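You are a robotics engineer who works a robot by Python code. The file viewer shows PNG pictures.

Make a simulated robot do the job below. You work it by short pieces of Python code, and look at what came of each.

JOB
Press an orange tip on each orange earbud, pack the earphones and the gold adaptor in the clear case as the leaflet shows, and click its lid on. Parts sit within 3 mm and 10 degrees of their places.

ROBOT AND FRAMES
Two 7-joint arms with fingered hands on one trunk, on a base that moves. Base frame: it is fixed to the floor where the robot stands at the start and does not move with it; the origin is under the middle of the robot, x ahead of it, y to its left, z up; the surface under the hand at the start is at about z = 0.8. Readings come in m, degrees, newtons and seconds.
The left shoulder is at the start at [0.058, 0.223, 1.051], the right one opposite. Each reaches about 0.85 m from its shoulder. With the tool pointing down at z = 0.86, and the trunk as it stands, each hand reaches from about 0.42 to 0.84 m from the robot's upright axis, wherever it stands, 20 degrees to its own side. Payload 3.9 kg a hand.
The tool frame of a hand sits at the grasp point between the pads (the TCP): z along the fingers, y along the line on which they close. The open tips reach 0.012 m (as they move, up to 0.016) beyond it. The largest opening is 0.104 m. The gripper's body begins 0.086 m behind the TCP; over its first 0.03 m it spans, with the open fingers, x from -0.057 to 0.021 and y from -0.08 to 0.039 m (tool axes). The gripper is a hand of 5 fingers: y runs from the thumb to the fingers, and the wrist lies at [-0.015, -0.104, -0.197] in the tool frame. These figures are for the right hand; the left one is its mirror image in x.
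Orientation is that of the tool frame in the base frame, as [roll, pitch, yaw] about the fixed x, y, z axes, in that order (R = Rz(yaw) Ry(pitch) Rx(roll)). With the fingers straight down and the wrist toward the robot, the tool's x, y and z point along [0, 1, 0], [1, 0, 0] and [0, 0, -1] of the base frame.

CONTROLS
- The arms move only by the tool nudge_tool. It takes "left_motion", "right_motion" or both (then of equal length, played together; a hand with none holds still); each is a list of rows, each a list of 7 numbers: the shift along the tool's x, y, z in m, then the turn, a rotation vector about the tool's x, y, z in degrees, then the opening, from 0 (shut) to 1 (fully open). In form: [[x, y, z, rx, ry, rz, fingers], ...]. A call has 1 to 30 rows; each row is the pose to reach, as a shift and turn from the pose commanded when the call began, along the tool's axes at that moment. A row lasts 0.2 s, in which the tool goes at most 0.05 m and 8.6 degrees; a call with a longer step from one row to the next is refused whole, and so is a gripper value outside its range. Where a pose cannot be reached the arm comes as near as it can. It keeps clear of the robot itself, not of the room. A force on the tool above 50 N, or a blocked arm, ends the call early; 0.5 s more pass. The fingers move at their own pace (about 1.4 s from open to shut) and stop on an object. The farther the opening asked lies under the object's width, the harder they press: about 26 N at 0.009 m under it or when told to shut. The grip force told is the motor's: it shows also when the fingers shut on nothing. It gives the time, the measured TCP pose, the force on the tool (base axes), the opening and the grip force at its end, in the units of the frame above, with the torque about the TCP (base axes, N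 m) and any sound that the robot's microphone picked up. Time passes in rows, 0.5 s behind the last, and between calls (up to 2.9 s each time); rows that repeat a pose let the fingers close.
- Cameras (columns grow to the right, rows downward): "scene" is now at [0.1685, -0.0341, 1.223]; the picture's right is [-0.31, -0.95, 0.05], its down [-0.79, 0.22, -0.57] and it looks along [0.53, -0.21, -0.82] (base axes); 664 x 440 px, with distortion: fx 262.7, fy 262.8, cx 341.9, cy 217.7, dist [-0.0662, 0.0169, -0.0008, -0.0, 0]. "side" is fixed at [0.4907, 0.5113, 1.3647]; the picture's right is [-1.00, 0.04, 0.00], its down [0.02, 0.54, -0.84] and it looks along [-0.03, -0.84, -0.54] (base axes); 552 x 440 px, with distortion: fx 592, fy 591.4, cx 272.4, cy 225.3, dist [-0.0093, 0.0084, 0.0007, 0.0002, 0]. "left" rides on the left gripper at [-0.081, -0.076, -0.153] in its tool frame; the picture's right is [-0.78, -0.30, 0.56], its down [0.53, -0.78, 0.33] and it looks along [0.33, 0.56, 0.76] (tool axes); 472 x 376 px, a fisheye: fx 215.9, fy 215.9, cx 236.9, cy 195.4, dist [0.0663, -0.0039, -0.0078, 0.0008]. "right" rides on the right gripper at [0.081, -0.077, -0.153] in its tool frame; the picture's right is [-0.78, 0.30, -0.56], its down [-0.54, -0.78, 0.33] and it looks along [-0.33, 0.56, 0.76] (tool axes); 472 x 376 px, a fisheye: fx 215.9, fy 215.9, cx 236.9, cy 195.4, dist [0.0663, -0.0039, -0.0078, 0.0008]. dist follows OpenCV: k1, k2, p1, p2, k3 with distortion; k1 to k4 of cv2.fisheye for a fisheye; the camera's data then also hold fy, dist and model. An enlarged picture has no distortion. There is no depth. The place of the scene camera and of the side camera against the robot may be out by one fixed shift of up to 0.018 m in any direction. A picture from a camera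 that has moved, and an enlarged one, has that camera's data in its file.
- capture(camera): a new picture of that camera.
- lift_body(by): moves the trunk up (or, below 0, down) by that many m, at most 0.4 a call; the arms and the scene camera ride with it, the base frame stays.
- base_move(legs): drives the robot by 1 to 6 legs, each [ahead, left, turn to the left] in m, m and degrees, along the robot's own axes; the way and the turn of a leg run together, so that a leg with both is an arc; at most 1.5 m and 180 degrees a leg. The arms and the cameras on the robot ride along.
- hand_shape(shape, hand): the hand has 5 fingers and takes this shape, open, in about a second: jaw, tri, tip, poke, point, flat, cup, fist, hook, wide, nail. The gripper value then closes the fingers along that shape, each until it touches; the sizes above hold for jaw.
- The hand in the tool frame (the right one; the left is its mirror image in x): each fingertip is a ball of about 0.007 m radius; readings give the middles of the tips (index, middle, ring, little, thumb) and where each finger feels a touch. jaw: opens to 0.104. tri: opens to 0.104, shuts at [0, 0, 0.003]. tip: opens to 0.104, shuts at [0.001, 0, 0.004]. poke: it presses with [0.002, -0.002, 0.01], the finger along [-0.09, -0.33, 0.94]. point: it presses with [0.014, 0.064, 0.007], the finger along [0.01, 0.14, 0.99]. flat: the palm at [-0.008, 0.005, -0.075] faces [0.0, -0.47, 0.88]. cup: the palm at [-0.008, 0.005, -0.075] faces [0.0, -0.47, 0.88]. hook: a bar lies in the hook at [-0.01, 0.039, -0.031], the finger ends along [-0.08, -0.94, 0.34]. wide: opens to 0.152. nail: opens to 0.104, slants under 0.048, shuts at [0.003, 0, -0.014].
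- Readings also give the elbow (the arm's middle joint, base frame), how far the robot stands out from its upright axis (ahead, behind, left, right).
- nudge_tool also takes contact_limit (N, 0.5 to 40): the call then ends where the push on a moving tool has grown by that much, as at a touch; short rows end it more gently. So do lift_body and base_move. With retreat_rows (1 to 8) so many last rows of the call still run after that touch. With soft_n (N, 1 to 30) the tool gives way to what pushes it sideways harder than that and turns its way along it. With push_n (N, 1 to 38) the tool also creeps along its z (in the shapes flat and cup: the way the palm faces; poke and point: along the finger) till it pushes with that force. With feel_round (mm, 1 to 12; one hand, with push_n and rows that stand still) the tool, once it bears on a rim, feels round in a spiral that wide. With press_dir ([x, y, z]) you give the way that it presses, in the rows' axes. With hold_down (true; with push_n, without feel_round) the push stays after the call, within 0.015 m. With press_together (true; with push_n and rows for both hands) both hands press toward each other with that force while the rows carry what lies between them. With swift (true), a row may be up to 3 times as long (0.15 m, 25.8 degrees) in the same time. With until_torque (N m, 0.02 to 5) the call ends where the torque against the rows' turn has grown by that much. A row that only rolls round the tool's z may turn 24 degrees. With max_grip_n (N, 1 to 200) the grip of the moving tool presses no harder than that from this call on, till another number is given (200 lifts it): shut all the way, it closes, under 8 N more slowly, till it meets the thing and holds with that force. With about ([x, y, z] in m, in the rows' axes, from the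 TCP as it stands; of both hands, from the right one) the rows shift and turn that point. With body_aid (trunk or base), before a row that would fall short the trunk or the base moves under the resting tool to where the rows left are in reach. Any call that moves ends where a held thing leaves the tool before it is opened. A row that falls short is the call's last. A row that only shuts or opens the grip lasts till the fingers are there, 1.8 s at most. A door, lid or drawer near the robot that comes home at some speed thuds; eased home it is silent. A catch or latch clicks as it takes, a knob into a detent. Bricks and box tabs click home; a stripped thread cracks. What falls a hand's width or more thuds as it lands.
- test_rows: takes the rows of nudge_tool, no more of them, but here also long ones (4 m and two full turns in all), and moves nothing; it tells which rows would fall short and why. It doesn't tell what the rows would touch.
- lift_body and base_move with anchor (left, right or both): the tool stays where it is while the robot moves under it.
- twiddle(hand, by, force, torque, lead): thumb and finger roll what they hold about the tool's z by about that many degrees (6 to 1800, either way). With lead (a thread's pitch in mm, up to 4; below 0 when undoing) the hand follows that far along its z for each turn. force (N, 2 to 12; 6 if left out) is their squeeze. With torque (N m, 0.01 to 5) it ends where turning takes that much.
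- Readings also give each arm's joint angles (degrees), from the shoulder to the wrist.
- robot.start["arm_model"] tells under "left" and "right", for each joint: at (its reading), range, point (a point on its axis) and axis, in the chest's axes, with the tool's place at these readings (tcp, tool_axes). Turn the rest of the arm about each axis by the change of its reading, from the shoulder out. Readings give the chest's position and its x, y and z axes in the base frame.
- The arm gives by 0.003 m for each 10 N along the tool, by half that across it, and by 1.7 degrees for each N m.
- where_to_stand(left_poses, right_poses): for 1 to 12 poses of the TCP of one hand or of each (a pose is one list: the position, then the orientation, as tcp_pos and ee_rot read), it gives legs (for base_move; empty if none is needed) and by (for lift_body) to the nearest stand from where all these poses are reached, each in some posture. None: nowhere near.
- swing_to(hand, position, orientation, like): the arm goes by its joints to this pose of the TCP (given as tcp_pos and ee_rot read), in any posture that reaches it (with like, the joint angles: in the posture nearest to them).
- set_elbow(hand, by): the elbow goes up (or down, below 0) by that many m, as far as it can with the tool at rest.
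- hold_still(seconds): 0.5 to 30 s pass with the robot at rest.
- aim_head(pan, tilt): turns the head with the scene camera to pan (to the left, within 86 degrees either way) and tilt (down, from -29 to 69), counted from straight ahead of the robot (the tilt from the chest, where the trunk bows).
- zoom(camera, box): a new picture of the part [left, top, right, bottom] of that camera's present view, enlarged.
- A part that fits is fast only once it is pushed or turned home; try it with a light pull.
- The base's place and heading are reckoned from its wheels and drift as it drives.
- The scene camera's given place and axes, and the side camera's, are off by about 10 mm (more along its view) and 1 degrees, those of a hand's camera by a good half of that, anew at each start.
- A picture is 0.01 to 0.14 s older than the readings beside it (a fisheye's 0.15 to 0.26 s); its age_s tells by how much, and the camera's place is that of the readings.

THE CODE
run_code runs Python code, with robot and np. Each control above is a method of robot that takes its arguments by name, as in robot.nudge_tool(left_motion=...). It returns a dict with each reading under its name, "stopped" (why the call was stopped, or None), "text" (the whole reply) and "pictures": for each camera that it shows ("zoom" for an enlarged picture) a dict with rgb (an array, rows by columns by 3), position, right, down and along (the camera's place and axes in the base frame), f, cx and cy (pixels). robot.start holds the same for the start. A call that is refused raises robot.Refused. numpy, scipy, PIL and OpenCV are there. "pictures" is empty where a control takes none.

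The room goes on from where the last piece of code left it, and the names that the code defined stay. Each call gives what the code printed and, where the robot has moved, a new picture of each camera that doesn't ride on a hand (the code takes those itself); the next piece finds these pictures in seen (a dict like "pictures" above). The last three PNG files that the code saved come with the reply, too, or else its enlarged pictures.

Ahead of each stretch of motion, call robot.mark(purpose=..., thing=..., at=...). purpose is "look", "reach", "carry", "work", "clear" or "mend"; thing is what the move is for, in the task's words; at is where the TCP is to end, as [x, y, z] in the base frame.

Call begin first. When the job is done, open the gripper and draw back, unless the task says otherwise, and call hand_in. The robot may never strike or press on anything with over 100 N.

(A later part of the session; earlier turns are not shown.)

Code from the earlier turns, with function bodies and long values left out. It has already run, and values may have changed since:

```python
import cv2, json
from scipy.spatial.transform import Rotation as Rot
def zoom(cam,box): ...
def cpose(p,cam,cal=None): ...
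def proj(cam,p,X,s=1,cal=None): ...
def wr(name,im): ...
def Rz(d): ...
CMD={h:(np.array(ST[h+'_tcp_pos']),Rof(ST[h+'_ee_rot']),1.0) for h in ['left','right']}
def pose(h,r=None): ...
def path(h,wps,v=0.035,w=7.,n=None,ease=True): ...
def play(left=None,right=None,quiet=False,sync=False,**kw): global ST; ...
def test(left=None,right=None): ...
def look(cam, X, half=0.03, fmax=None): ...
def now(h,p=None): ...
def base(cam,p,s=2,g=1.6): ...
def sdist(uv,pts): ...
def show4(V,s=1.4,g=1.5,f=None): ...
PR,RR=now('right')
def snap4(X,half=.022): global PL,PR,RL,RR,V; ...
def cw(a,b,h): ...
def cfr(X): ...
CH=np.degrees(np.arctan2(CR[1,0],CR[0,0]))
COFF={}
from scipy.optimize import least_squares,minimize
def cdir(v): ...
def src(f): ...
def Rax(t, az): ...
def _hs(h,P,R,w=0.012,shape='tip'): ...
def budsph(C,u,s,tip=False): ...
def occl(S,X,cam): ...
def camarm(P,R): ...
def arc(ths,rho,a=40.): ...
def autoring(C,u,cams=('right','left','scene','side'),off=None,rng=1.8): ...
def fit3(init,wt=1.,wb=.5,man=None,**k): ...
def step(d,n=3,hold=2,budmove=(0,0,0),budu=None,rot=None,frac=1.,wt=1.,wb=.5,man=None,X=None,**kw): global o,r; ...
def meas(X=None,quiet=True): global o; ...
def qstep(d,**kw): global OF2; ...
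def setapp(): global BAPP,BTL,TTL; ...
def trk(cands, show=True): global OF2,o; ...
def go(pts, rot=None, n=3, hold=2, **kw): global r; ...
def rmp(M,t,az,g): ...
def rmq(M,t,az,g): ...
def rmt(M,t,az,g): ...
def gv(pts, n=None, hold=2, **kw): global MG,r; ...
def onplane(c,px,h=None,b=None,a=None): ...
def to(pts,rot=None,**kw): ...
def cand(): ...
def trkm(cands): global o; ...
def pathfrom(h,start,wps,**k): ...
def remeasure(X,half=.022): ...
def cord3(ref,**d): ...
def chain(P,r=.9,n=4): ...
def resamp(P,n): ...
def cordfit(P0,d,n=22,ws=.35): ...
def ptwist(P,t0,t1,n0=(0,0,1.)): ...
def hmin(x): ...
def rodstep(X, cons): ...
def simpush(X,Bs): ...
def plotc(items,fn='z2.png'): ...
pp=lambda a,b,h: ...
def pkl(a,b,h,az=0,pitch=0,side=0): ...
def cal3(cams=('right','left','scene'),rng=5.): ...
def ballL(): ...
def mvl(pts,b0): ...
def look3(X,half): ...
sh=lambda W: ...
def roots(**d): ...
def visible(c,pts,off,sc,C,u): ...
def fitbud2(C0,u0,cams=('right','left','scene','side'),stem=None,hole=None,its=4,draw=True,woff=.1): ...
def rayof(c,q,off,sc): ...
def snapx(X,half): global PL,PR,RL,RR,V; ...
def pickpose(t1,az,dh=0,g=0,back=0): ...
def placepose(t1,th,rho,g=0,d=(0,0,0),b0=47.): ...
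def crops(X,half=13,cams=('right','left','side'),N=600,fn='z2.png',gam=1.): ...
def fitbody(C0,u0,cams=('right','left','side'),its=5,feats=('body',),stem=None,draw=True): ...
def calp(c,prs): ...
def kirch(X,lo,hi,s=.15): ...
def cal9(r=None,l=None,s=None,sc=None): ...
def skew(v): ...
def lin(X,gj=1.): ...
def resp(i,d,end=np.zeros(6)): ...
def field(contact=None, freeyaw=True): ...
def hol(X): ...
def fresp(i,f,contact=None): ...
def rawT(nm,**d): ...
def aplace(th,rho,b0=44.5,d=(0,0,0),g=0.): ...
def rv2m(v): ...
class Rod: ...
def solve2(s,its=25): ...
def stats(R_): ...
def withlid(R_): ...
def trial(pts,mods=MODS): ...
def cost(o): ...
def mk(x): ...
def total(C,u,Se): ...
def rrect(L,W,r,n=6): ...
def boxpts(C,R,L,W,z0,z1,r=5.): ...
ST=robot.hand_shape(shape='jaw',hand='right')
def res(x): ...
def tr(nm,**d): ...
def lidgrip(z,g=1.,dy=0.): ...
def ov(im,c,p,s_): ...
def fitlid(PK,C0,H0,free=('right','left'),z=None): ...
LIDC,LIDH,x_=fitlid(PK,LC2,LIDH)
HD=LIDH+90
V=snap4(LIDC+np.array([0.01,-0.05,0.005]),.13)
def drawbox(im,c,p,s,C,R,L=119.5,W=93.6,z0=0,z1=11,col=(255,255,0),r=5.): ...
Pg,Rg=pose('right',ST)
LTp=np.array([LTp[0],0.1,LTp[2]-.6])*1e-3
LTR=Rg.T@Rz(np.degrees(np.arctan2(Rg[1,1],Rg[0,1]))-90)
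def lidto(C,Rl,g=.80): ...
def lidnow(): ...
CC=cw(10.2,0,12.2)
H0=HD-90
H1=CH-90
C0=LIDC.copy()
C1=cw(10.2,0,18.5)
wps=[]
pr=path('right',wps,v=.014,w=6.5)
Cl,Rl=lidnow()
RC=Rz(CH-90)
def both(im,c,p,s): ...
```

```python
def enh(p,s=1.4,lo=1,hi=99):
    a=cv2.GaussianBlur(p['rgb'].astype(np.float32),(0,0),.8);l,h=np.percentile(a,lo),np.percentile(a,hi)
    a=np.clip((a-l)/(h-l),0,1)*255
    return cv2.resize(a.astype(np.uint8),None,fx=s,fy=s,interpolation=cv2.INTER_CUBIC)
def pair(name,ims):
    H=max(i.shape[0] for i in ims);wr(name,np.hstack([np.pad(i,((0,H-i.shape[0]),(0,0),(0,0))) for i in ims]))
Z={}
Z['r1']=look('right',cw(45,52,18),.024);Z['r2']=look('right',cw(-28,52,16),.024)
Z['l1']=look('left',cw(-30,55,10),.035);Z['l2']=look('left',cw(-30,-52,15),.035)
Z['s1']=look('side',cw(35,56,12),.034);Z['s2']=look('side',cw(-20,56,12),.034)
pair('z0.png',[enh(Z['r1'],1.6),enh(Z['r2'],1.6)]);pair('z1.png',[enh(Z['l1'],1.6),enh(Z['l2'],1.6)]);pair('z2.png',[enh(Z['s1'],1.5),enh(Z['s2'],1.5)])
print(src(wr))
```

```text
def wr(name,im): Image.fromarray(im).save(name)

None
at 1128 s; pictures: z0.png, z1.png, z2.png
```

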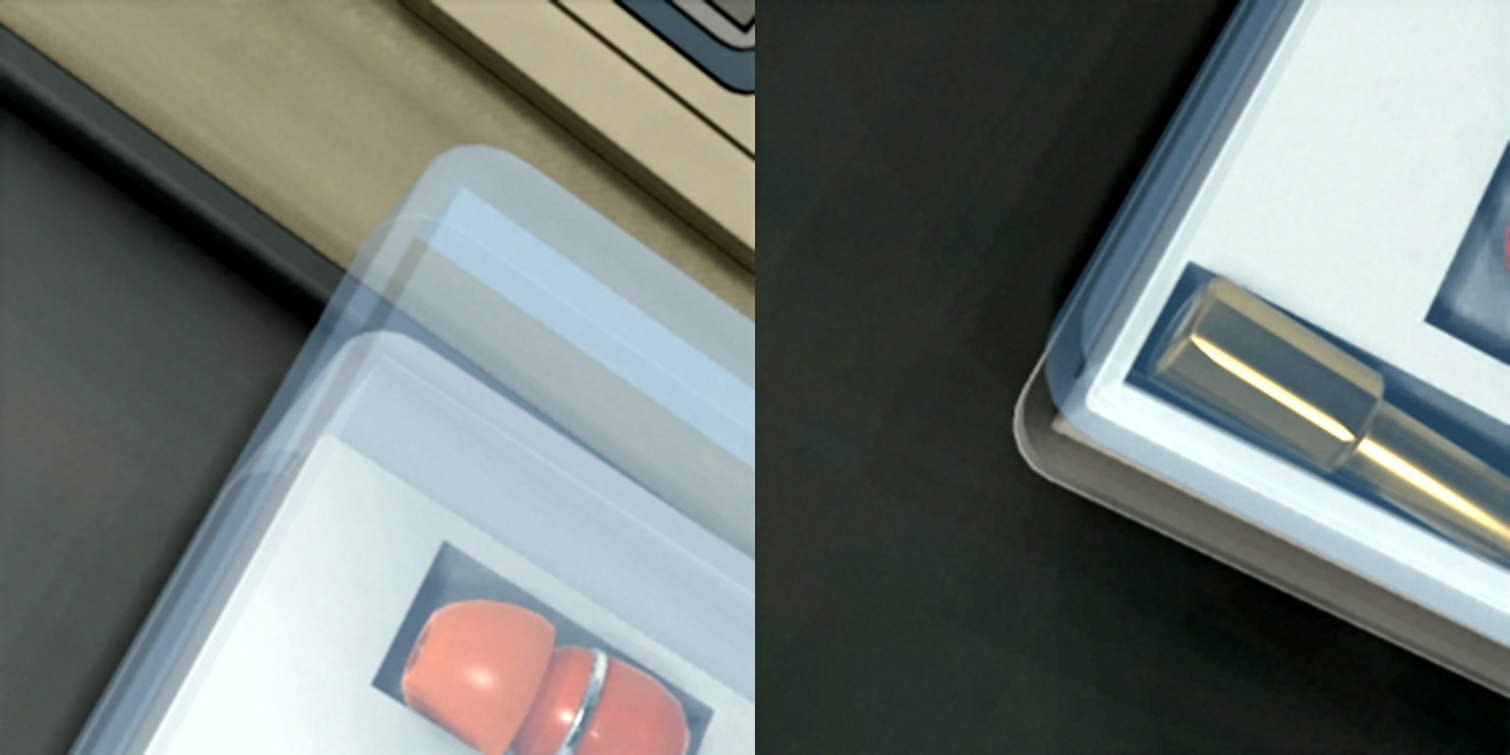

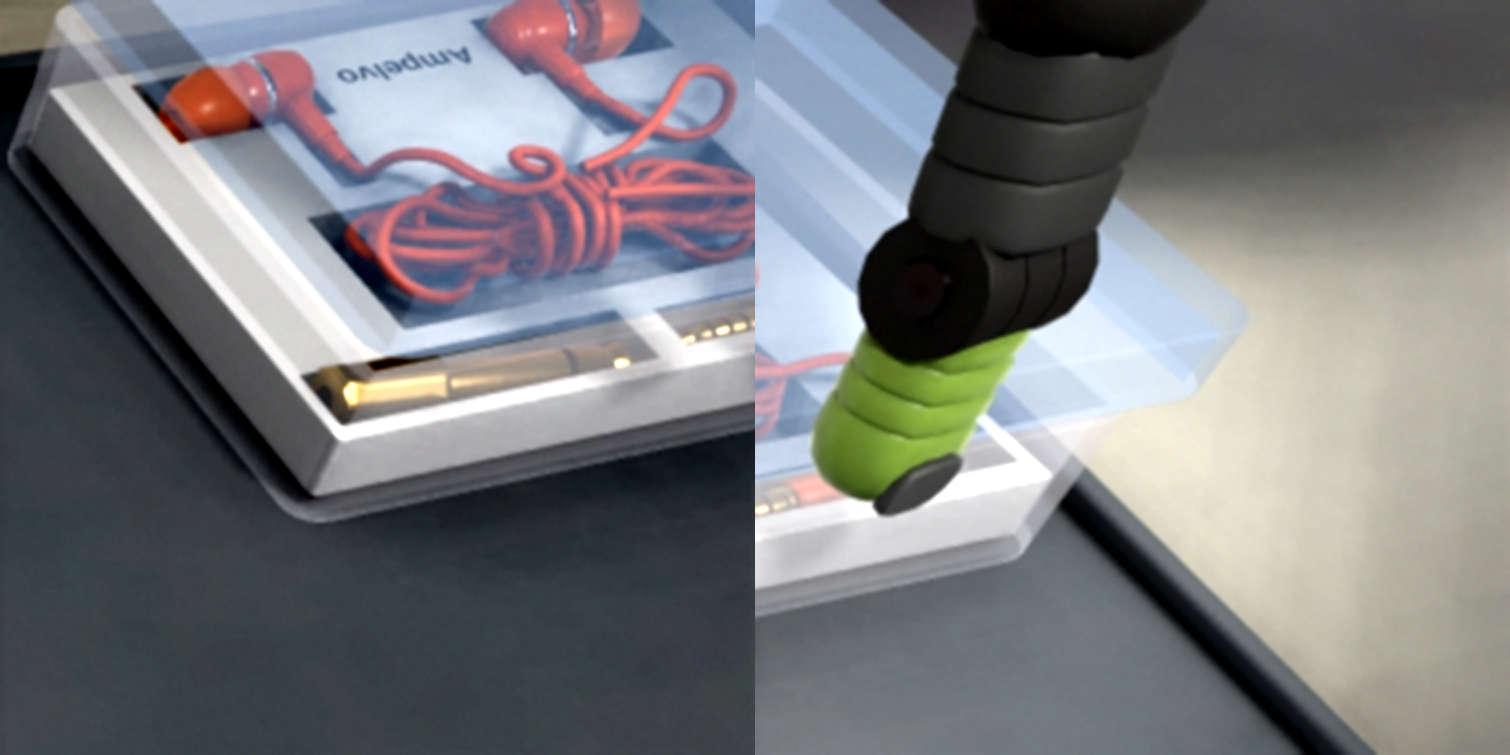

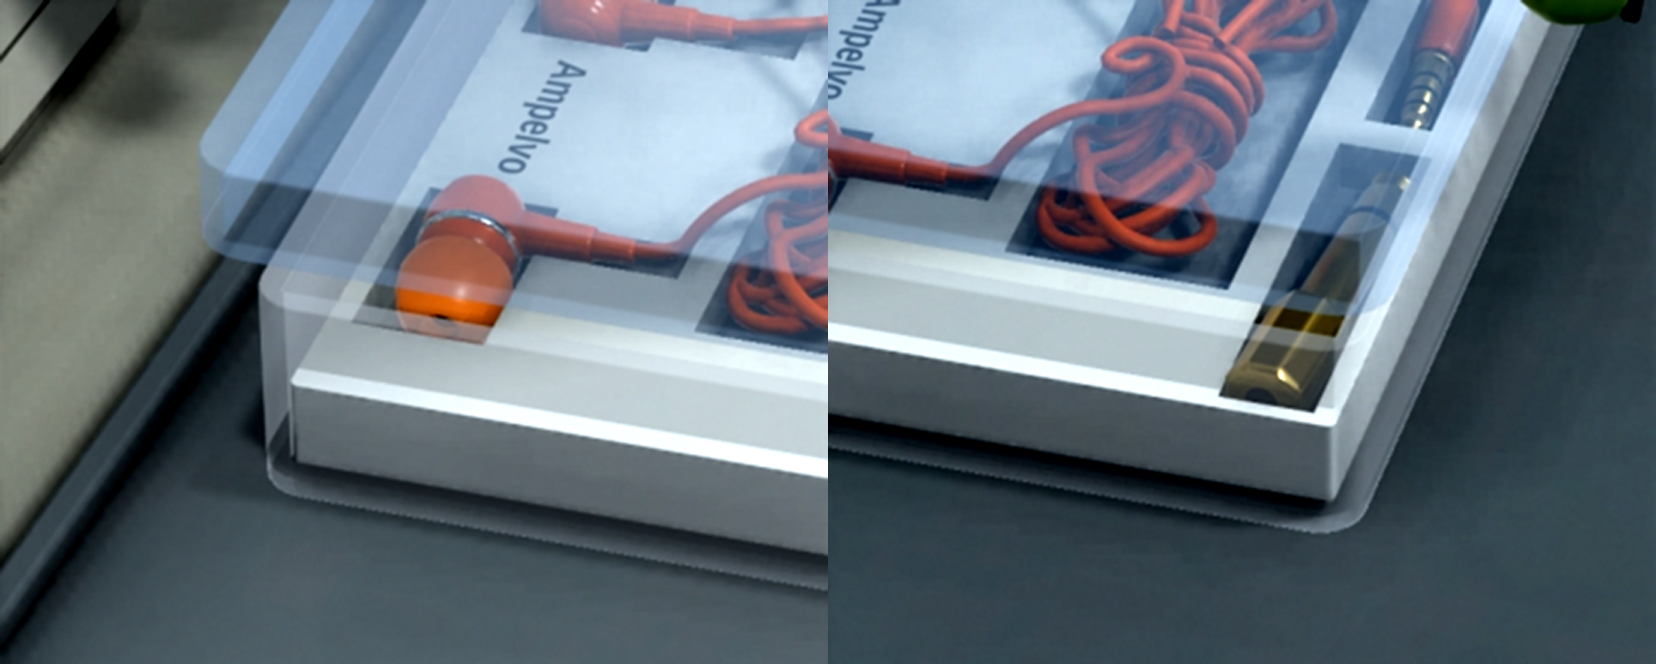

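```python
V={c:look(c,cw(10.2,0,12),h) for c,h in (('right',.085),('left',.082),('scene',.068),('side',.066))}
def enh2(p,s=2.):
    a=cv2.GaussianBlur(p['rgb'].astype(np.float32),(0,0),.6);l,h=np.percentile(a,8),np.percentile(a,99)
    a=np.clip((a-l)/(h-l),0,1)**.85*255
    return cv2.resize(a.astype(np.uint8),None,fx=s,fy=s,interpolation=cv2.INTER_CUBIC)
pair('z0.png',[enh2(V['right']),enh2(V['left'])]);wr('z1.png',enh2(V['scene']));wr('z2.png',enh2(V['side']))
print([V[c]['rgb'].shape for c in V])
```

```text
[(472, 472, 3), (472, 472, 3), (441, 664, 3), (443, 552, 3)]
at 1128 s; pictures: z0.png, z1.png, z2.png
```

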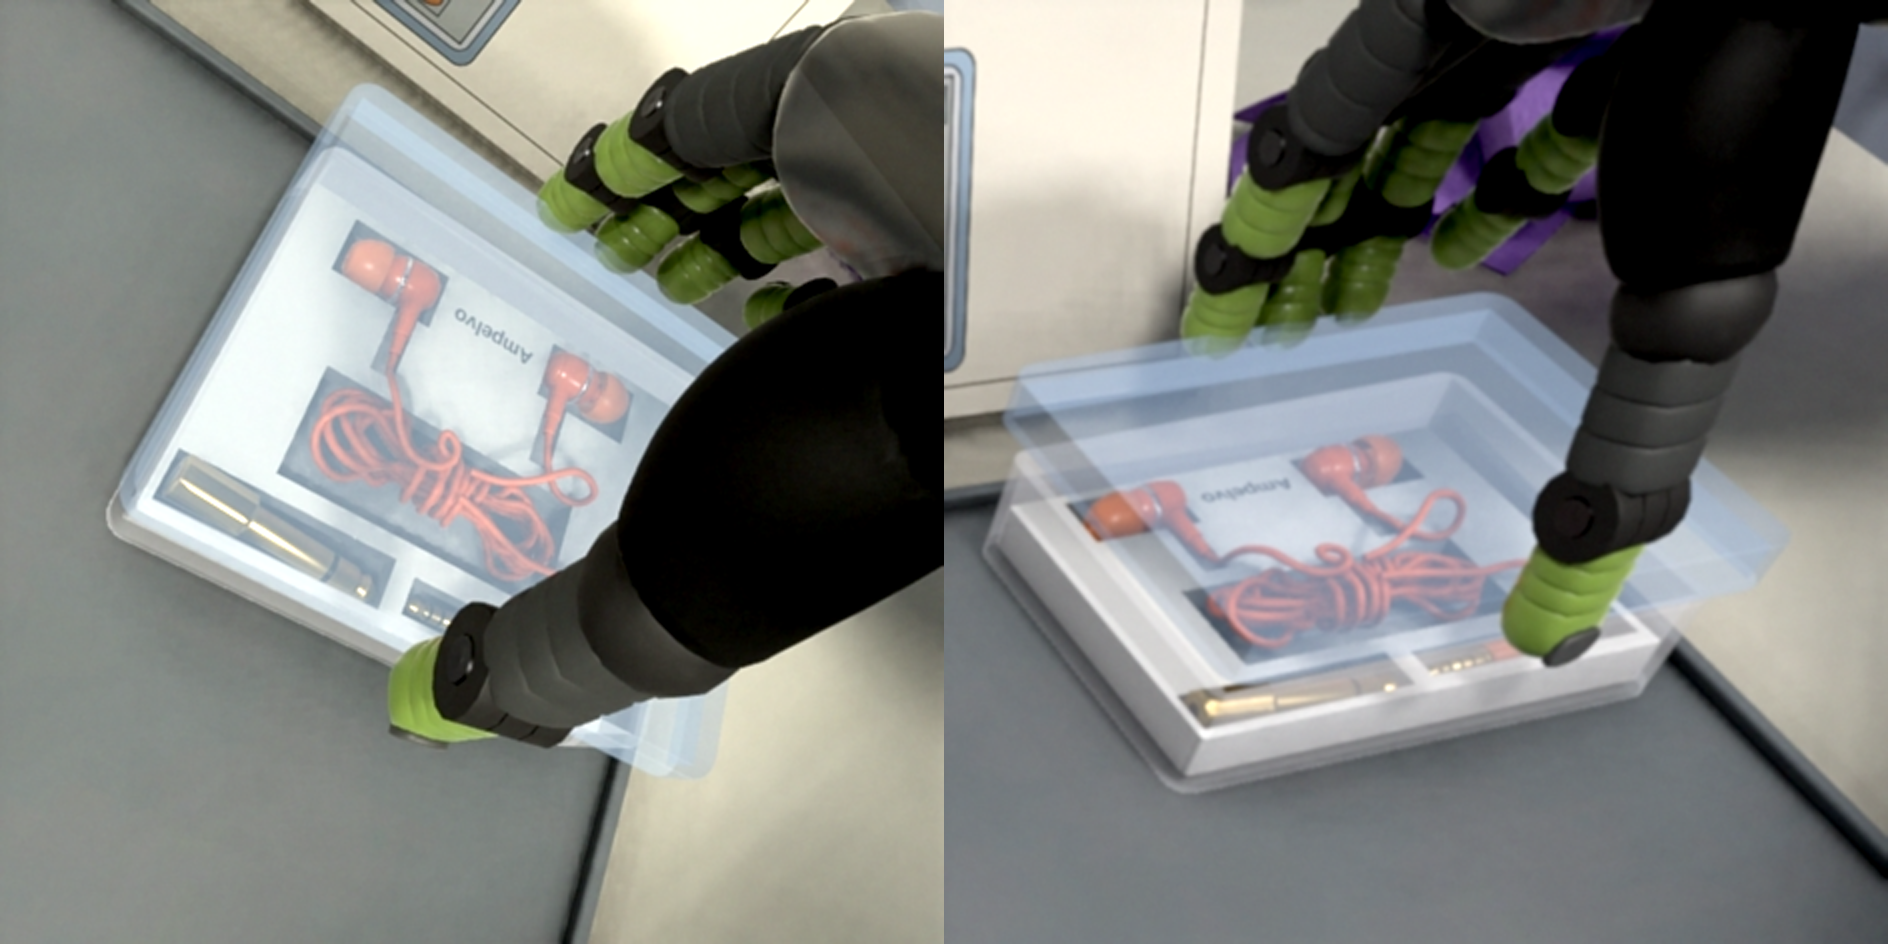

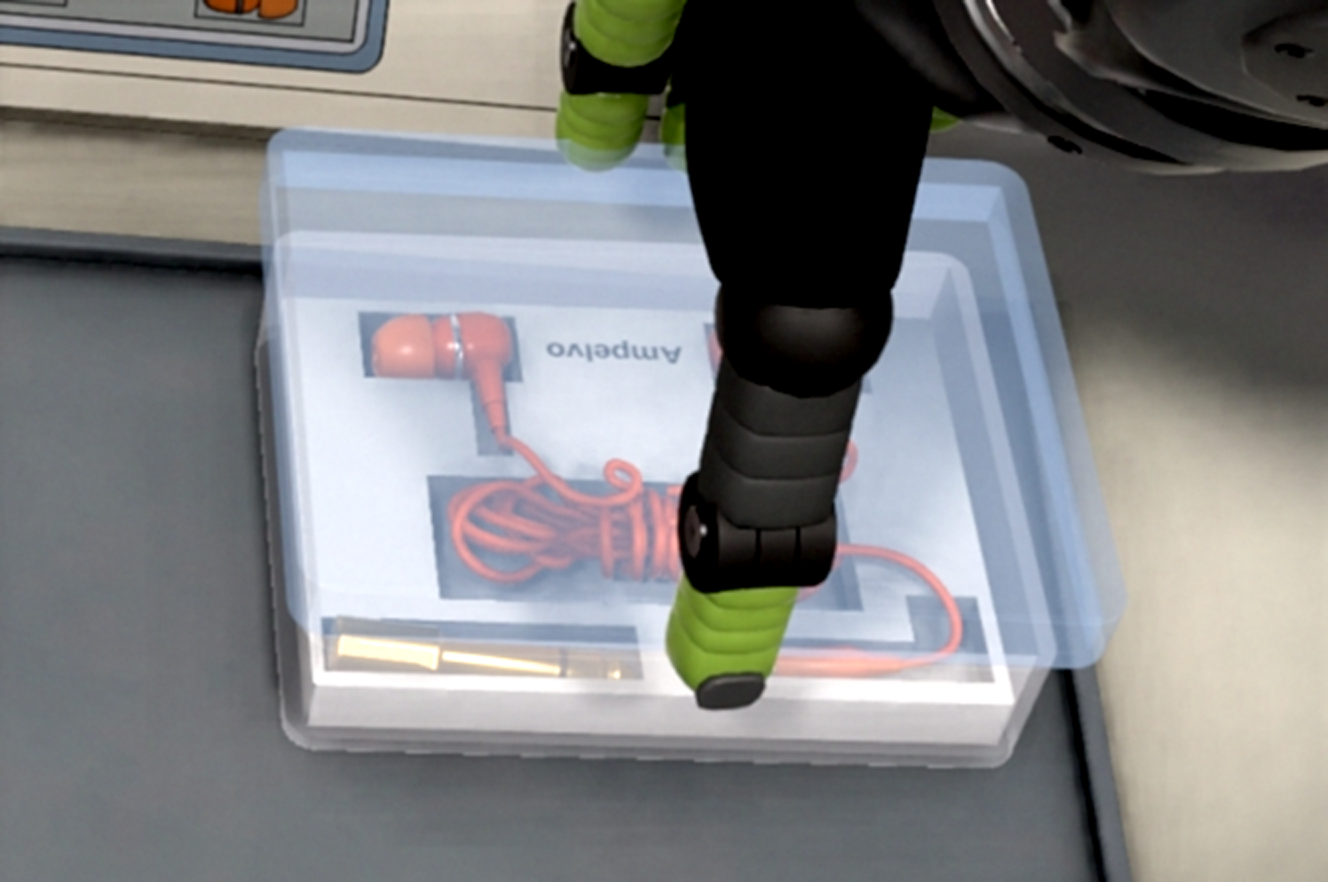

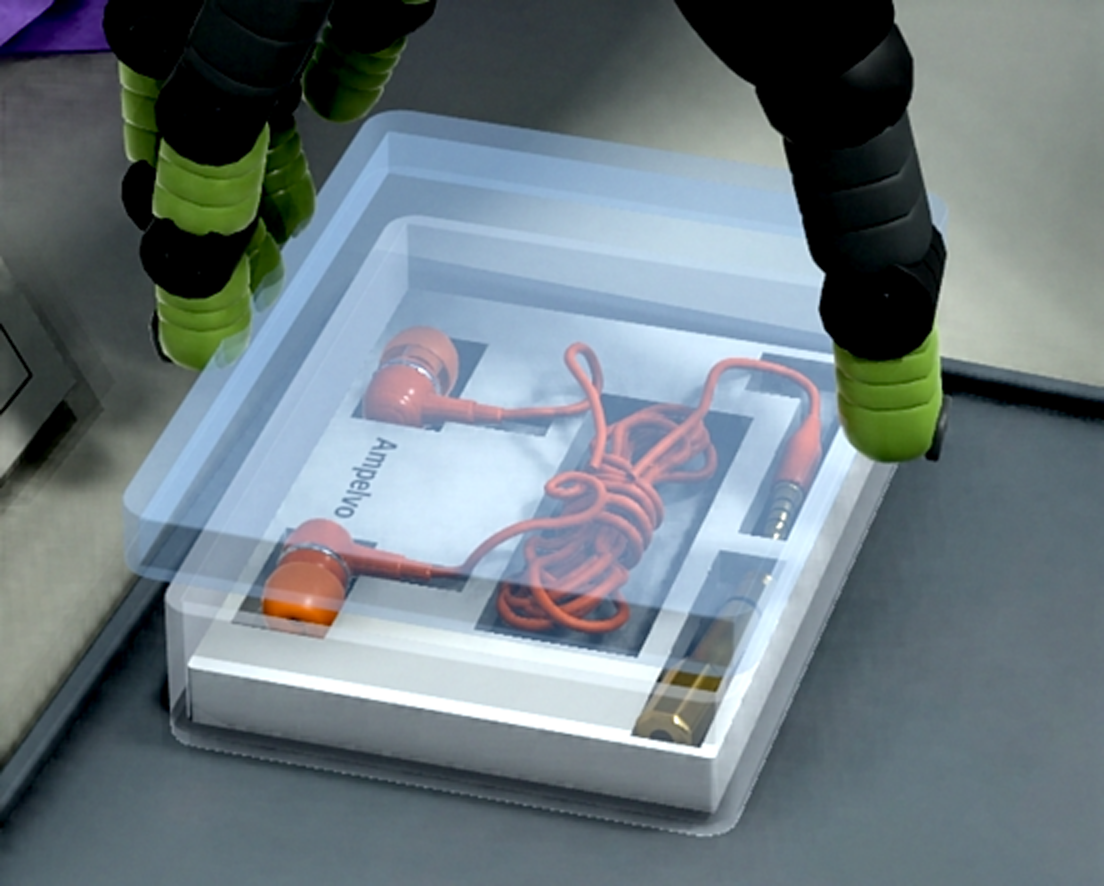

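```python
from scipy.ndimage import map_coordinates
def snapseg(p,segs,s=2.,win=2.2,step=7):
    a=cv2.GaussianBlur(p['rgb'].astype(np.float32),(0,0),.7);out=[]
    for x0,y0,x1,y1 in segs:
        A=(np.array([x0,y0])+.5)/s-.5;B=(np.array([x1,y1])+.5)/s-.5;L=np.linalg.norm(B-A);t=(B-A)/L;n=np.array([-t[1],t[0]])
        N=int(np.clip(L/step,2,7))
        for u in (np.arange(N)+.5)/N:
            d=np.arange(-win-.5,win+.51,.1);w=np.linspace(-1,1,7)*min(L/N/2,5)
            Q=A+(B-A)*u+d[:,None,None]*n+w[None,:,None]*t
            pr_=np.stack([map_coordinates(a[...,k],[Q[...,1],Q[...,0]],order=1).mean(1) for k in range(3)],1)
            g=np.linalg.norm(pr_[10:]-pr_[:-10],axis=1);i=g.argmax()
            if 0<i<len(g)-1 and g[i]>1.2: out.append(A+(B-A)*u+d[i+5]*n)
    return np.array(out)
sh=lambda S,d=944:[(a-d,b,c-d,e) for a,b,c,e in S]
SL={'right':[(385,90,530,190),(690,312,730,338),(345,98,322,132),(300,168,125,478),(590,745,640,770),(722,710,714,760)],
'left':sh([(1040,365,1175,343),(1385,307,1475,293),(1515,303,1595,370),(1700,462,1780,522),(1786,545,1762,577),(1745,588,1690,600),(1017,378,1005,410),(1008,430,1022,447)]),
'scene':[(295,129,550,140),(930,158,995,162),(1030,195,1122,575),(1122,610,1103,655),(1055,668,1085,668),(268,145,262,185),(262,205,264,245),(272,400,288,600)],
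'side':[(415,112,785,165),(360,125,318,195),(205,370,130,485),(125,510,127,560),(145,578,260,598),(480,636,640,664),(947,207,947,222)]}
SC={'right':[(125,541,385,665),(108,505,108,522),(355,154,660,362)],
'left':sh([(990,565,1165,782),(1200,792,1630,700),(1645,690,1690,612),(1012,462,985,545),(1040,447,1440,373),(1465,380,1570,478)]),
'scene':[(257,350,281,720),(310,750,990,768),(1015,750,1048,675),(300,231,700,244),(910,251,945,252),(972,280,1045,600)],
'side':[(165,605,171,725),(190,746,700,835),(740,818,895,470),(420,216,820,275),(380,232,180,575)]}
EL={c:snapseg(V[c],SL[c]) for c in V};EC={c:snapseg(V[c],SC[c]) for c in V}
def fit2(EL,EC,Cl,Rl,dims=None,show=True,sig=.2):
    cams=list(EL);d0=np.array([119.5,93.8,11,5,112,85.4,24,4]) if dims is None else np.array(dims);ds=np.array([1,.3,1,1,1,1,1,1]) if dims is None else np.full(8,.02)
    def mod(x):
        C=Cl+np.array(cdir(*x[:3]) if False else Rz(CH)@x[:3])*1e-3;R=Rot.from_rotvec(Rz(CH)@np.radians(x[3:6])).as_matrix()@Rl
        K=cw(10.2+x[6],x[7],-11.8);RK=Rz(CH-90+x[8]);d=x[9:17]
        return C,R,K,RK,d
    def cam(c,i,x,X):
        sc=V[c]['f']/np.linalg.norm(Cl-V[c]['position'])*1e-3;o=x[17+4*i:21+4*i];uv=proj(c,V[c],X);m=proj(c,V[c],Cl)
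        th=np.radians(o[2]);M=(1+o[3]/100)*np.array([[np.cos(th),-np.sin(th)],[np.sin(th),np.cos(th)]])
        return (uv-m)@M.T+m+(COFF[c]+o[:2])*sc,sc
    def res(x):
        C,R,K,RK,d=mod(x);XL=boxpts(C,R,d[0],d[1],0,d[2],d[3]);XC=boxpts(K,RK,d[4],d[5],0,d[6],d[7]);e=[]
        for i,c in enumerate(cams):
            for X,E in ((XL,EL[c]),(XC,EC[c])):
                if len(E): uv,sc=cam(c,i,x,X);e+=list(sdist(uv,E)/sc/sig)
        return np.r_[e,(d-d0)/ds,x[17:]/np.tile([2,2,.4,.6],len(cams)),x[6:9]/1.5]
    s=least_squares(res,np.r_[np.zeros(9),d0,np.zeros(4*len(cams))],loss='soft_l1');x=s.x;C,R,K,RK,d=mod(x)
    sd=np.sqrt(np.diag(np.linalg.inv(s.jac.T@s.jac)))
    print('rms',np.sqrt((s.fun**2).mean()).round(2),'dims',d.round(2),'case',x[6:9].round(2),'cams',x[17:].round(1))
    Rk=Rz(CH+x[8]);rel=Rk.T@(C-K)*1e3-[0,0,d[6]];rr=np.degrees(Rot.from_matrix(Rk.T@R@RK.T@Rk).as_rotvec())
    print('lid bottom centre rel. rim centre (a,b,h)',rel.round(2),'rot (a,b,z)',rr.round(2),'shift vs kin',x[:6].round(2))
    if show:
        ims={}
        for i,c in enumerate(cams):
            im=enh2(V[c],1.5)
            for Cc,Rr,dd,col,E in ((C,R,d[:4],(255,255,0),EL[c]),(K,RK,d[4:],(0,255,0),EC[c])):
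                Q=rrect(dd[0],dd[1],dd[3])
                for z in (0,dd[2]):
                    uv=(cam(c,i,x,Cc+np.c_[Q,np.full(len(Q),z)]@Rr.T*1e-3)[0]+.5)*1.5-.5
                    cv2.polylines(im,[np.round(uv*16).astype(np.int32)],True,col,1,cv2.LINE_AA,4)
                for q in E: cv2.circle(im,tuple(np.round(((q+.5)*1.5-.5)*16).astype(int).tolist()),32,(255,0,0),-1,cv2.LINE_AA,4)
            ims[c]=im
        l=list(ims.values());pair('z0.png',l[:2]);pair('z1.png',l[2:])
    return dict(C=C,R=R,K=K,RK=RK,d=d,rel=rel,rr=rr,x=x)
F=fit2(EL,EC,Cl,Rl)
```

```text
rms 0.74 dims [120.15  94.08  10.21   5.66 111.9   85.78  23.95   4.76] case [-0.58  0.57 -0.49] cams [-0.5  1.6 -0.   0.4  2.2 -2.7 -0.2  0.3  0.3 -0.4 -0.1  0.1 -0.2 -0.4  0.  -0. ]
lid bottom centre rel. rim centre (a,b,h) [ 0.72 -1.19  6.06] rot (a,b,z) [ 0.86 -0.3  -0.26] shift vs kin [-0.28  0.7  -0.1   1.09 -0.2  -0.78]
at 1128 s; pictures: z0.png, z1.png
```

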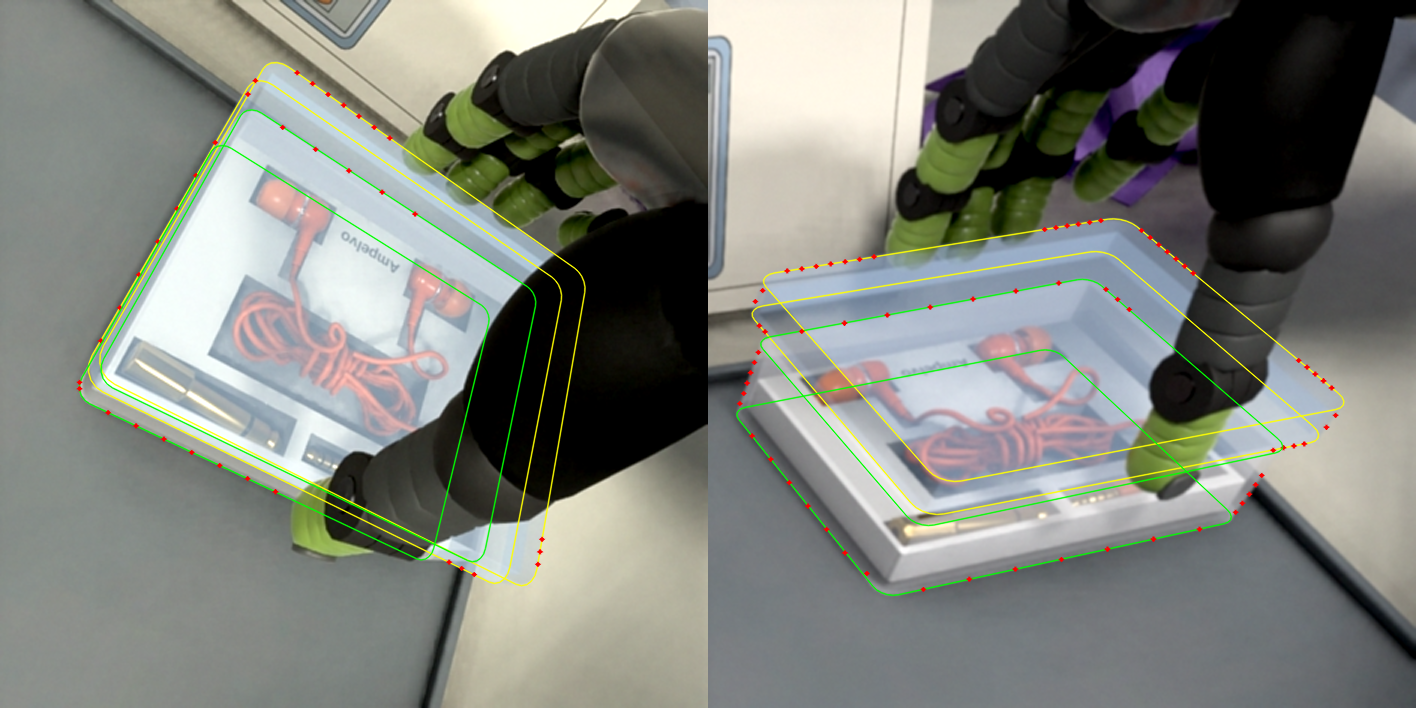

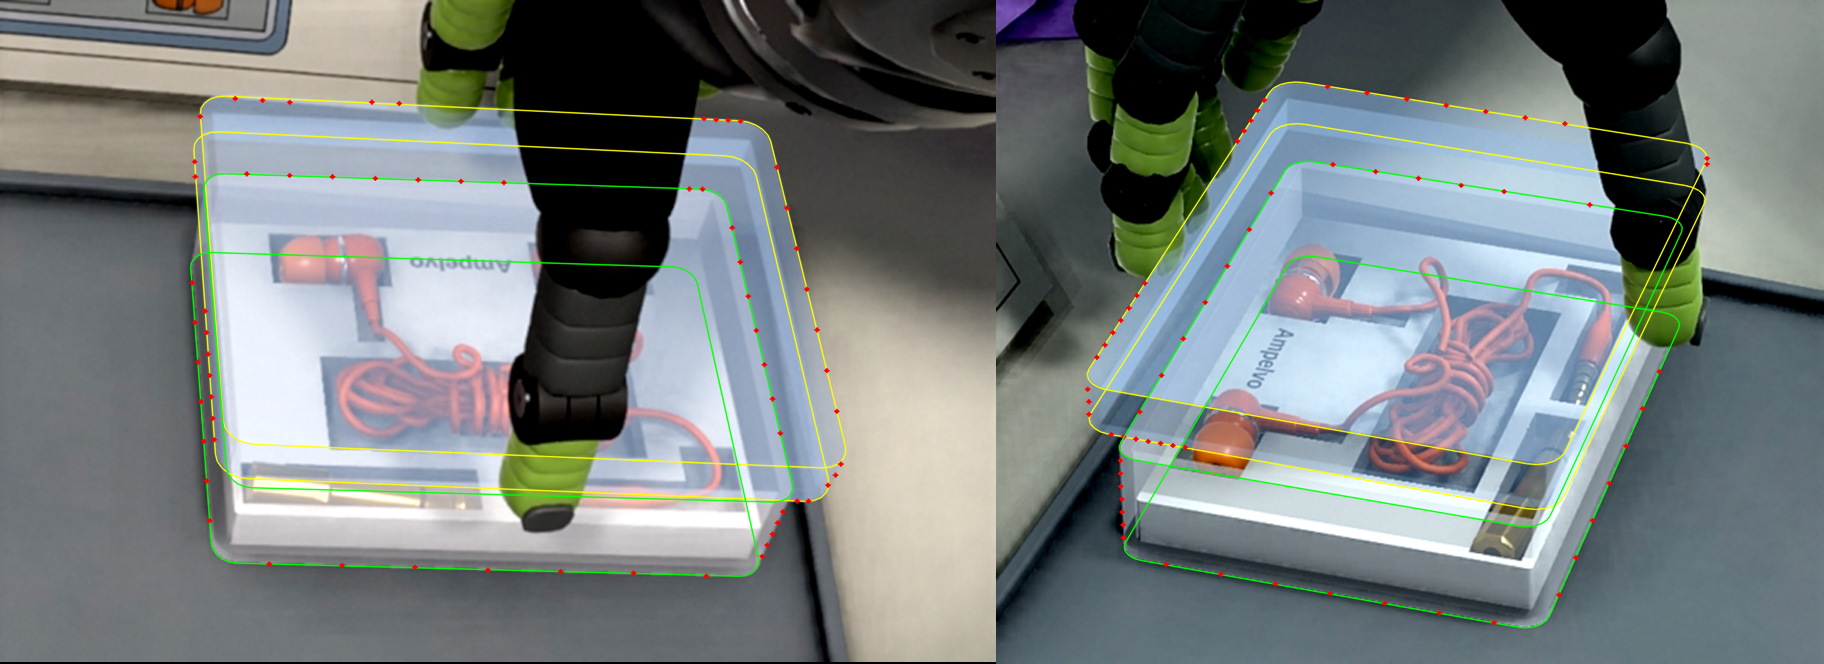

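```python
cams=list(EL);x=F['x']
def camF(c,X):
    i=cams.index(c);sc=V[c]['f']/np.linalg.norm(Cl-V[c]['position'])*1e-3;o=x[17+4*i:21+4*i];uv=proj(c,V[c],X);m=proj(c,V[c],Cl)
    th=np.radians(o[2]);M=(1+o[3]/100)*np.array([[np.cos(th),-np.sin(th)],[np.sin(th),np.cos(th)]])
    return (uv-m)@M.T+m+(COFF[c]+o[:2])*sc,sc
# lid axes: x = -b, y = +a
IT={'side':[(410,134,780,187),(380,143,250,350)],'scene':[(300,153,670,170),(930,183,995,185),(1008,205,1095,590)],'left':sh([(1050,383,1470,311),(1500,318,1590,395)]),'right':[(365,112,700,352)]}
IB={'side':[(410,174,790,230),(380,184,260,375)],'scene':[(300,187,670,205),(925,216,980,218),(995,245,1075,600)],'left':sh([(1070,420,1460,344),(1490,357,1580,432)]),'right':[(355,135,680,372)]}
ET={c:snapseg(V[c],IT[c]) for c in IT};EB={c:snapseg(V[c],IB[c]) for c in IB}
def r_(y):
    e=[]
    for E,z in ((ET,y[2]),(EB,0)):
        for c in E:
            uv,sc=camF(c,boxpts(F['C'],F['R'],y[0],y[1],z,z+.01,.01));e+=list(sdist(uv,E[c])/sc)
    return np.array(e)
s=least_squares(r_,[113,87,8],loss='soft_l1',f_scale=.2);print(s.x.round(2),s.fun.round(1))
```

```text
[114.15  88.25   7.66] [-0.  -0.  -0.   0.   0.   0.   0.  -0.  -0.  -0.  -0.  -0.   0.3  0.2  0.2  0.2  0.1  0.2 -0.   0.1 -0.1 -0.  -0.   0.  -0.  -0.  -0.1 -0.4 -0.1  0.3 -0.1
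 -0.   0.  -0.  -0.1 -0.   0.   0.1  0.   0.   0.   0.1 -2.9 -2.6 -2.7 -2.7 -0.1 -0.   0.   0.1  0.1  0.   0.1  0.   0.   0.1  0.3  0.2  0.2  0.2  0.1  0.2
  0.1 -0.1  0.   0.1  0.1  0.1  0.1 -0.  -0.   0.1  0.1 -4.  -0.1 -0.1  0.1 -0.   0.  -0.   0.  -0.1 -4.8 -4.6 -4.4]
at 1128 s; pictures: none, as the robot has not moved
```

```python
DIM=np.array([120.1,94.05,10.2,5.7,111.9,85.8,23.95,4.8])
def to3d(c,segs,C,R,d):
    Q=rrect(d[0],d[1],d[3],12);Q2=np.vstack([Q,Q[:1]]);t=np.r_[0,np.cumsum(np.linalg.norm(np.diff(Q2,axis=0),axis=1))];tt=np.arange(0,t[-1],.25)
    Qd=np.c_[np.interp(tt,t,Q2[:,0]),np.interp(tt,t,Q2[:,1])];L=np.vstack([np.c_[Qd,np.full(len(Qd),z)] for z in (0,d[2])]+[np.c_[Q,np.full(len(Q),z)] for z in np.arange(.5,d[2],.5)])
    uv=camF(c,C+L@R.T*1e-3)[0];onh=sdist(uv,uv)>-.25;L=L[onh];uv=uv[onh];out=[]
    for sg in segs:
        e=[L[np.linalg.norm(uv-((np.array(q)+.5)/2-.5),axis=1).argmin()] for q in (sg[:2],sg[2:])];out.append(e)
    return np.array(out)
S3L={c:to3d(c,SL[c],F['C'],F['R'],F['d'][:4]) for c in cams};S3C={c:to3d(c,SC[c],F['K'],F['RK'],F['d'][4:]) for c in cams}
# lid in tool, as measured
P_,R_=now('right');LTp=R_.T@(F['C']-P_);LTR=R_.T@F['R'];print(LTp*1e3)
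def measure(show=True,h=12):
    global V,F,x,Cl,Rl,EL,EC
    V={c:look(c,cw(10.2,0,h),hh) for c,hh in (('right',.085),('left',.082),('scene',.068),('side',.066))}
    Cl,Rl=lidnow();C,R,K,RK=Cl,Rl,F['K'],F['RK'];x=F['x']
    for it,win in enumerate((4.,2.2,1.6)):
        def segs(c,S,C,R): return [tuple(((camF(c,C+s_@R.T*1e-3)[0]+.5)*2-.5).ravel()) for s_ in S]
        EL={c:snapseg(V[c],segs(c,S3L[c],C,R),win=win) for c in cams};EC={c:snapseg(V[c],segs(c,S3C[c],K,RK),win=win) for c in cams}
        F=fit2(EL,EC,Cl,Rl,DIM,show=show and it==2);x=F['x'];C,R,K,RK=F['C'],F['R'],F['K'],F['RK']
    return F
def goal(h,F_=None):
    # commanded TCP pose that takes the measured lid to centred, level, bottom h mm above the rim
    F_=F_ or F;Ct=F_['K']+[0,0,(F_['d'][6]+h)*1e-3];dR=F_['RK']@F_['R'].T;P,R,g=CMD['right']
    return (Ct+dR@(P-F_['C']),dR@R,g)
F0=F
pr=path('right',[goal(1.8)],v=.002);print(len(pr),(pr[-1][0]-CMD['right'][0])*1e3)
r=play(right=pr+[pr[-1]]*2,contact_limit=2.5)
F=measure()
```

```text
[-1.3307 -0.1849 11.8598]
3 [-0.2102  1.5167 -4.2958]
right [ 0.4839 -0.2802  0.8461] [-180.    -2.1   73.3] dev mm [ 0.9 -0.5 -1.1] deg 0.3 F [0.1, 0.7, -0.6] w 0.0893 g 12.3
    q [ 106   67 -100  126   54  -76   82] idx [0.0057, 0.0509, 0.0044] th [-0.0005, -0.0531, 0.0028]
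  > left_mean force: [-0.03, 0.07, -0.35]
  > right_mean force: [-0.01, 0.02, -0.3]
  > right_touch: [[0.0063, 0.0475, 0.0028], [-0.0108, 0.0472, 0.0044], [-0.0268, 0.0466, 0.0006], -, [0.0004, -0.049, 0.0019]]
  > right joints allow a turn about the tool's z of: [100.0, -230.0]
rms 1.32 dims [120.1   94.05  10.21   5.7  111.9   85.8   23.95   4.8 ] case [ 0.84  0.61 -0.39] cams [-1.7  2.6 -0.3  1.2  3.5 -1.7 -0.1  0.7  0.5  0.7  0.   0.3  1.1 -0.1 -0.2 -0. ]
lid bottom centre rel. rim centre (a,b,h) [0.2  1.   2.02] rot (a,b,z) [ 0.39 -0.26  0.11] shift vs kin [ 1.5  -0.75  0.03  0.07 -0.18 -0.15]
rms 0.83 dims [120.1   94.05  10.21   5.7  111.9   85.8   23.95   4.8 ] case [ 0.58  0.69 -0.42] cams [-1.6  2.5 -0.3  1.1  3.4 -1.9 -0.1  0.6  0.6  0.5 -0.   0.3  0.8 -0.1 -0.2 -0.1]
lid bottom centre rel. rim centre (a,b,h) [0.18 1.02 2.08] rot (a,b,z) [ 0.38 -0.23  0.14] shift vs kin [ 1.22 -0.64  0.09  0.07 -0.15 -0.15]
rms 0.64 dims [120.1   94.05  10.2    5.7  111.9   85.8   23.95   4.8 ] case [ 0.36  0.58 -0.47] cams [-1.6  2.2 -0.4  1.   3.1 -2.  -0.1  0.6  0.5  0.3 -0.   0.2  0.6 -0.1 -0.2 -0.1]
lid bottom centre rel. rim centre (a,b,h) [0.14 1.07 2.11] rot (a,b,z) [ 0.37 -0.25  0.17] shift vs kin [ 0.97 -0.72  0.12  0.06 -0.17 -0.17]
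at 1129 s; pictures: scene, side, z0.png, z1.png
```

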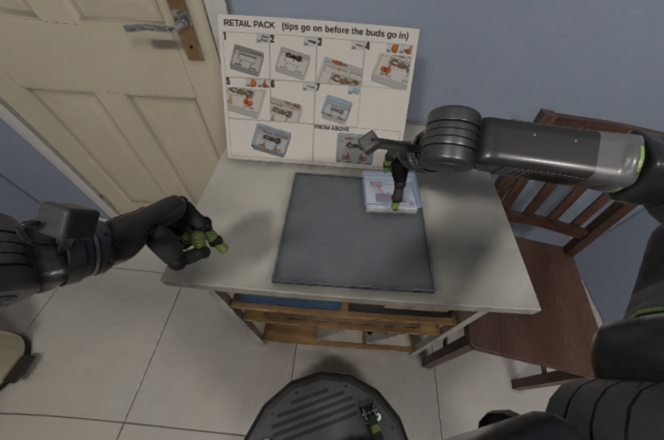

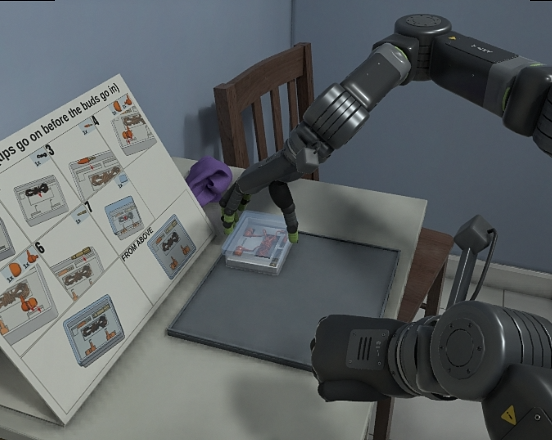

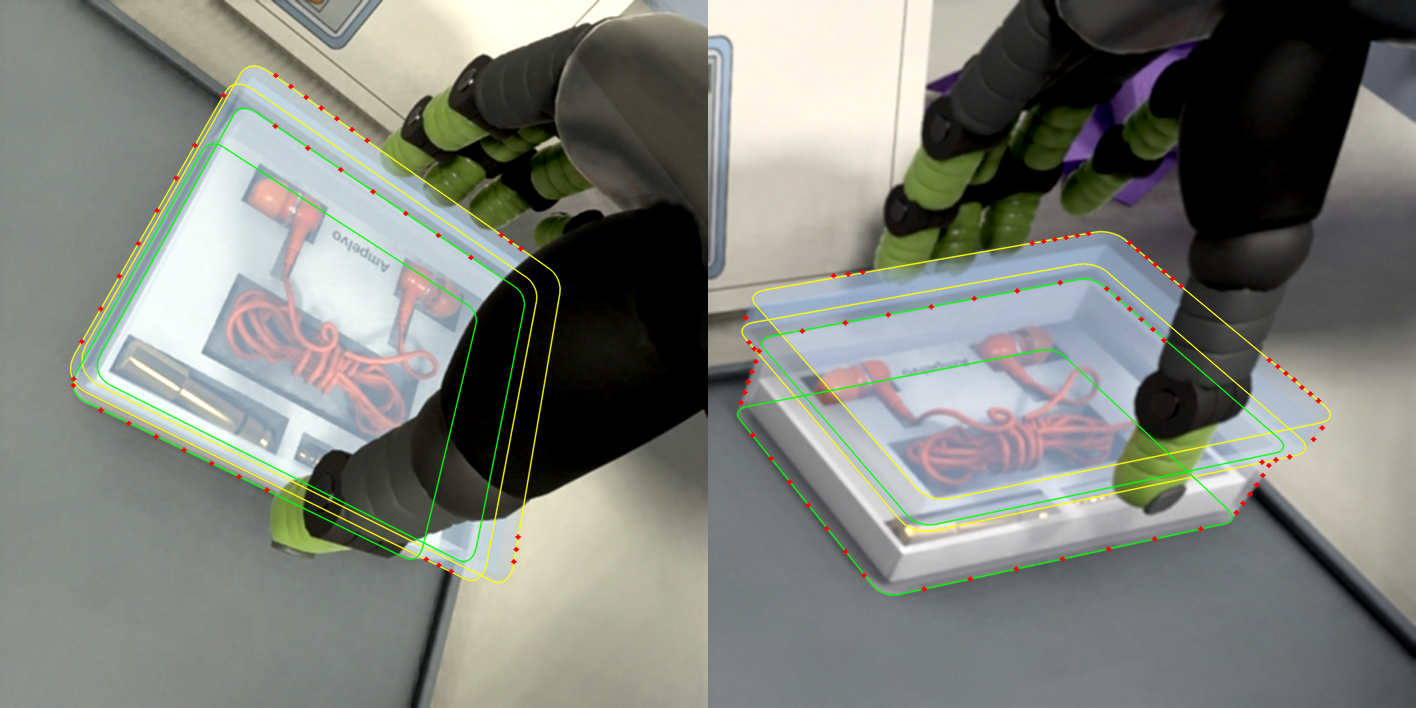

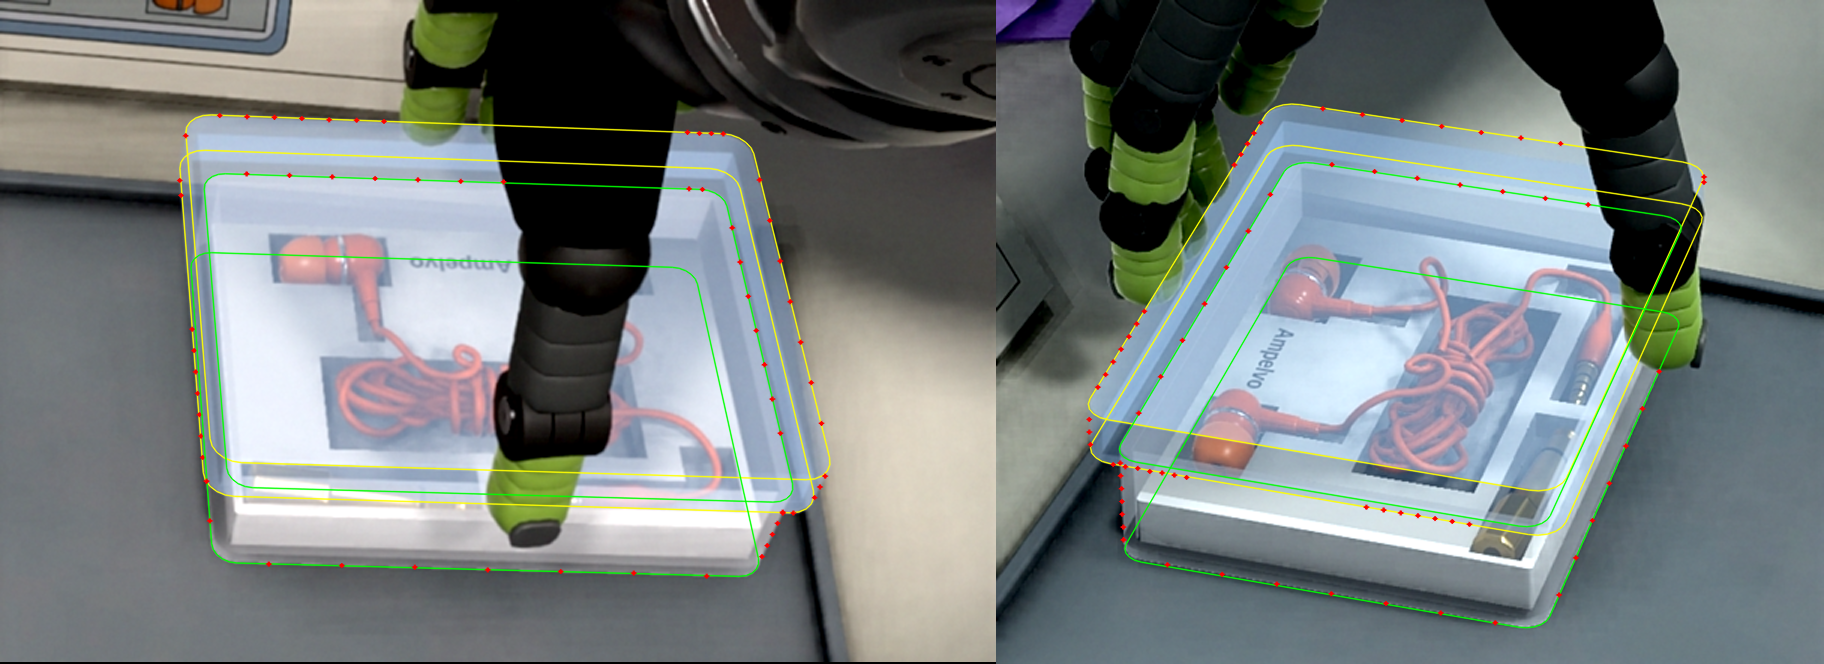

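```python
db=Rz(CH)@np.array([0,.15e-3,0])
w1=goal(1.4);w1=(w1[0]+db,w1[1],w1[2]);w2=goal(-6.);w2=(w2[0]+db,w2[1],w2[2])
pr=[w1,w1]+pathfrom(w1,[w2],v=.0015) if False else None
ws=[(w1[0]+(w2[0]-w1[0])*t,w1[1],w1[2]) for t in (0,0.06,.2,.36,.52,.68,.84,1,1,1)]
r=play(right=ws,contact_limit=2.5);print(r['stopped'],r.get('sound'))
F=measure()
```

```text
right [ 0.4836 -0.2809  0.8382] [-179.9   -1.7   72.8] dev mm [ 0.9 -0.4 -0.9] deg 0.4 F [0.3, -0.9, -0.1] w 0.0893 g 11.8
    q [ 108   67 -103  126   53  -75   83] idx [0.0057, 0.0509, 0.0044] th [-0.0005, -0.0531, 0.0028]
  > left_mean force: [-0.13, -0.55, -0.18]
  > right_mean force: [0.02, -0.13, -0.19]
  > right_touch: [[0.0059, 0.0475, 0.0034], [-0.0107, 0.0465, 0.004], [-0.0267, 0.0456, 0.0013], -, [-0.0002, -0.0486, 0.0023]]
  > right joints allow a turn about the tool's z of: [100.0, -230.0]
None None
rms 1.14 dims [120.11  94.05  10.21   5.7  111.89  85.8   23.95   4.8 ] case [ 0.77  0.75 -0.4 ] cams [-1.2  2.2 -0.   1.5  3.  -2.3 -0.1  0.5  0.6  0.2  0.2  0.2  0.6 -0.2 -0.1  0. ]
lid bottom centre rel. rim centre (a,b,h) [-0.12  0.24 -5.72] rot (a,b,z) [-0.22 -0.14 -0.17] shift vs kin [ 1.5  -0.88 -1.03 -0.01 -0.04  0.11]
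rms 0.76 dims [120.11  94.05  10.22   5.7  111.88  85.8   23.95   4.8 ] case [ 0.5   1.12 -0.44] cams [-0.7  2.2 -0.   1.3  3.2 -2.5 -0.1  0.5  1.1  0.   0.2  0.   0.5 -0.5  0.  -0. ]
lid bottom centre rel. rim centre (a,b,h) [-0.25  0.43 -5.55] rot (a,b,z) [-0.18 -0.15 -0.13] shift vs kin [ 1.1  -0.32 -0.85  0.03 -0.05  0.11]
rms 0.76 dims [120.11  94.05  10.22   5.7  111.89  85.8   23.95   4.8 ] case [ 0.35  1.25 -0.47] cams [-0.6  2.1 -0.1  1.2  3.2 -2.7 -0.1  0.4  1.2 -0.1  0.2 -0.   0.4 -0.6 -0.  -0. ]
lid bottom centre rel. rim centre (a,b,h) [-0.22  0.39 -5.58] rot (a,b,z) [-0.16 -0.16 -0.12] shift vs kin [ 0.98 -0.23 -0.89  0.04 -0.06  0.09]
at 1132 s; pictures: scene, side, z0.png, z1.png
```

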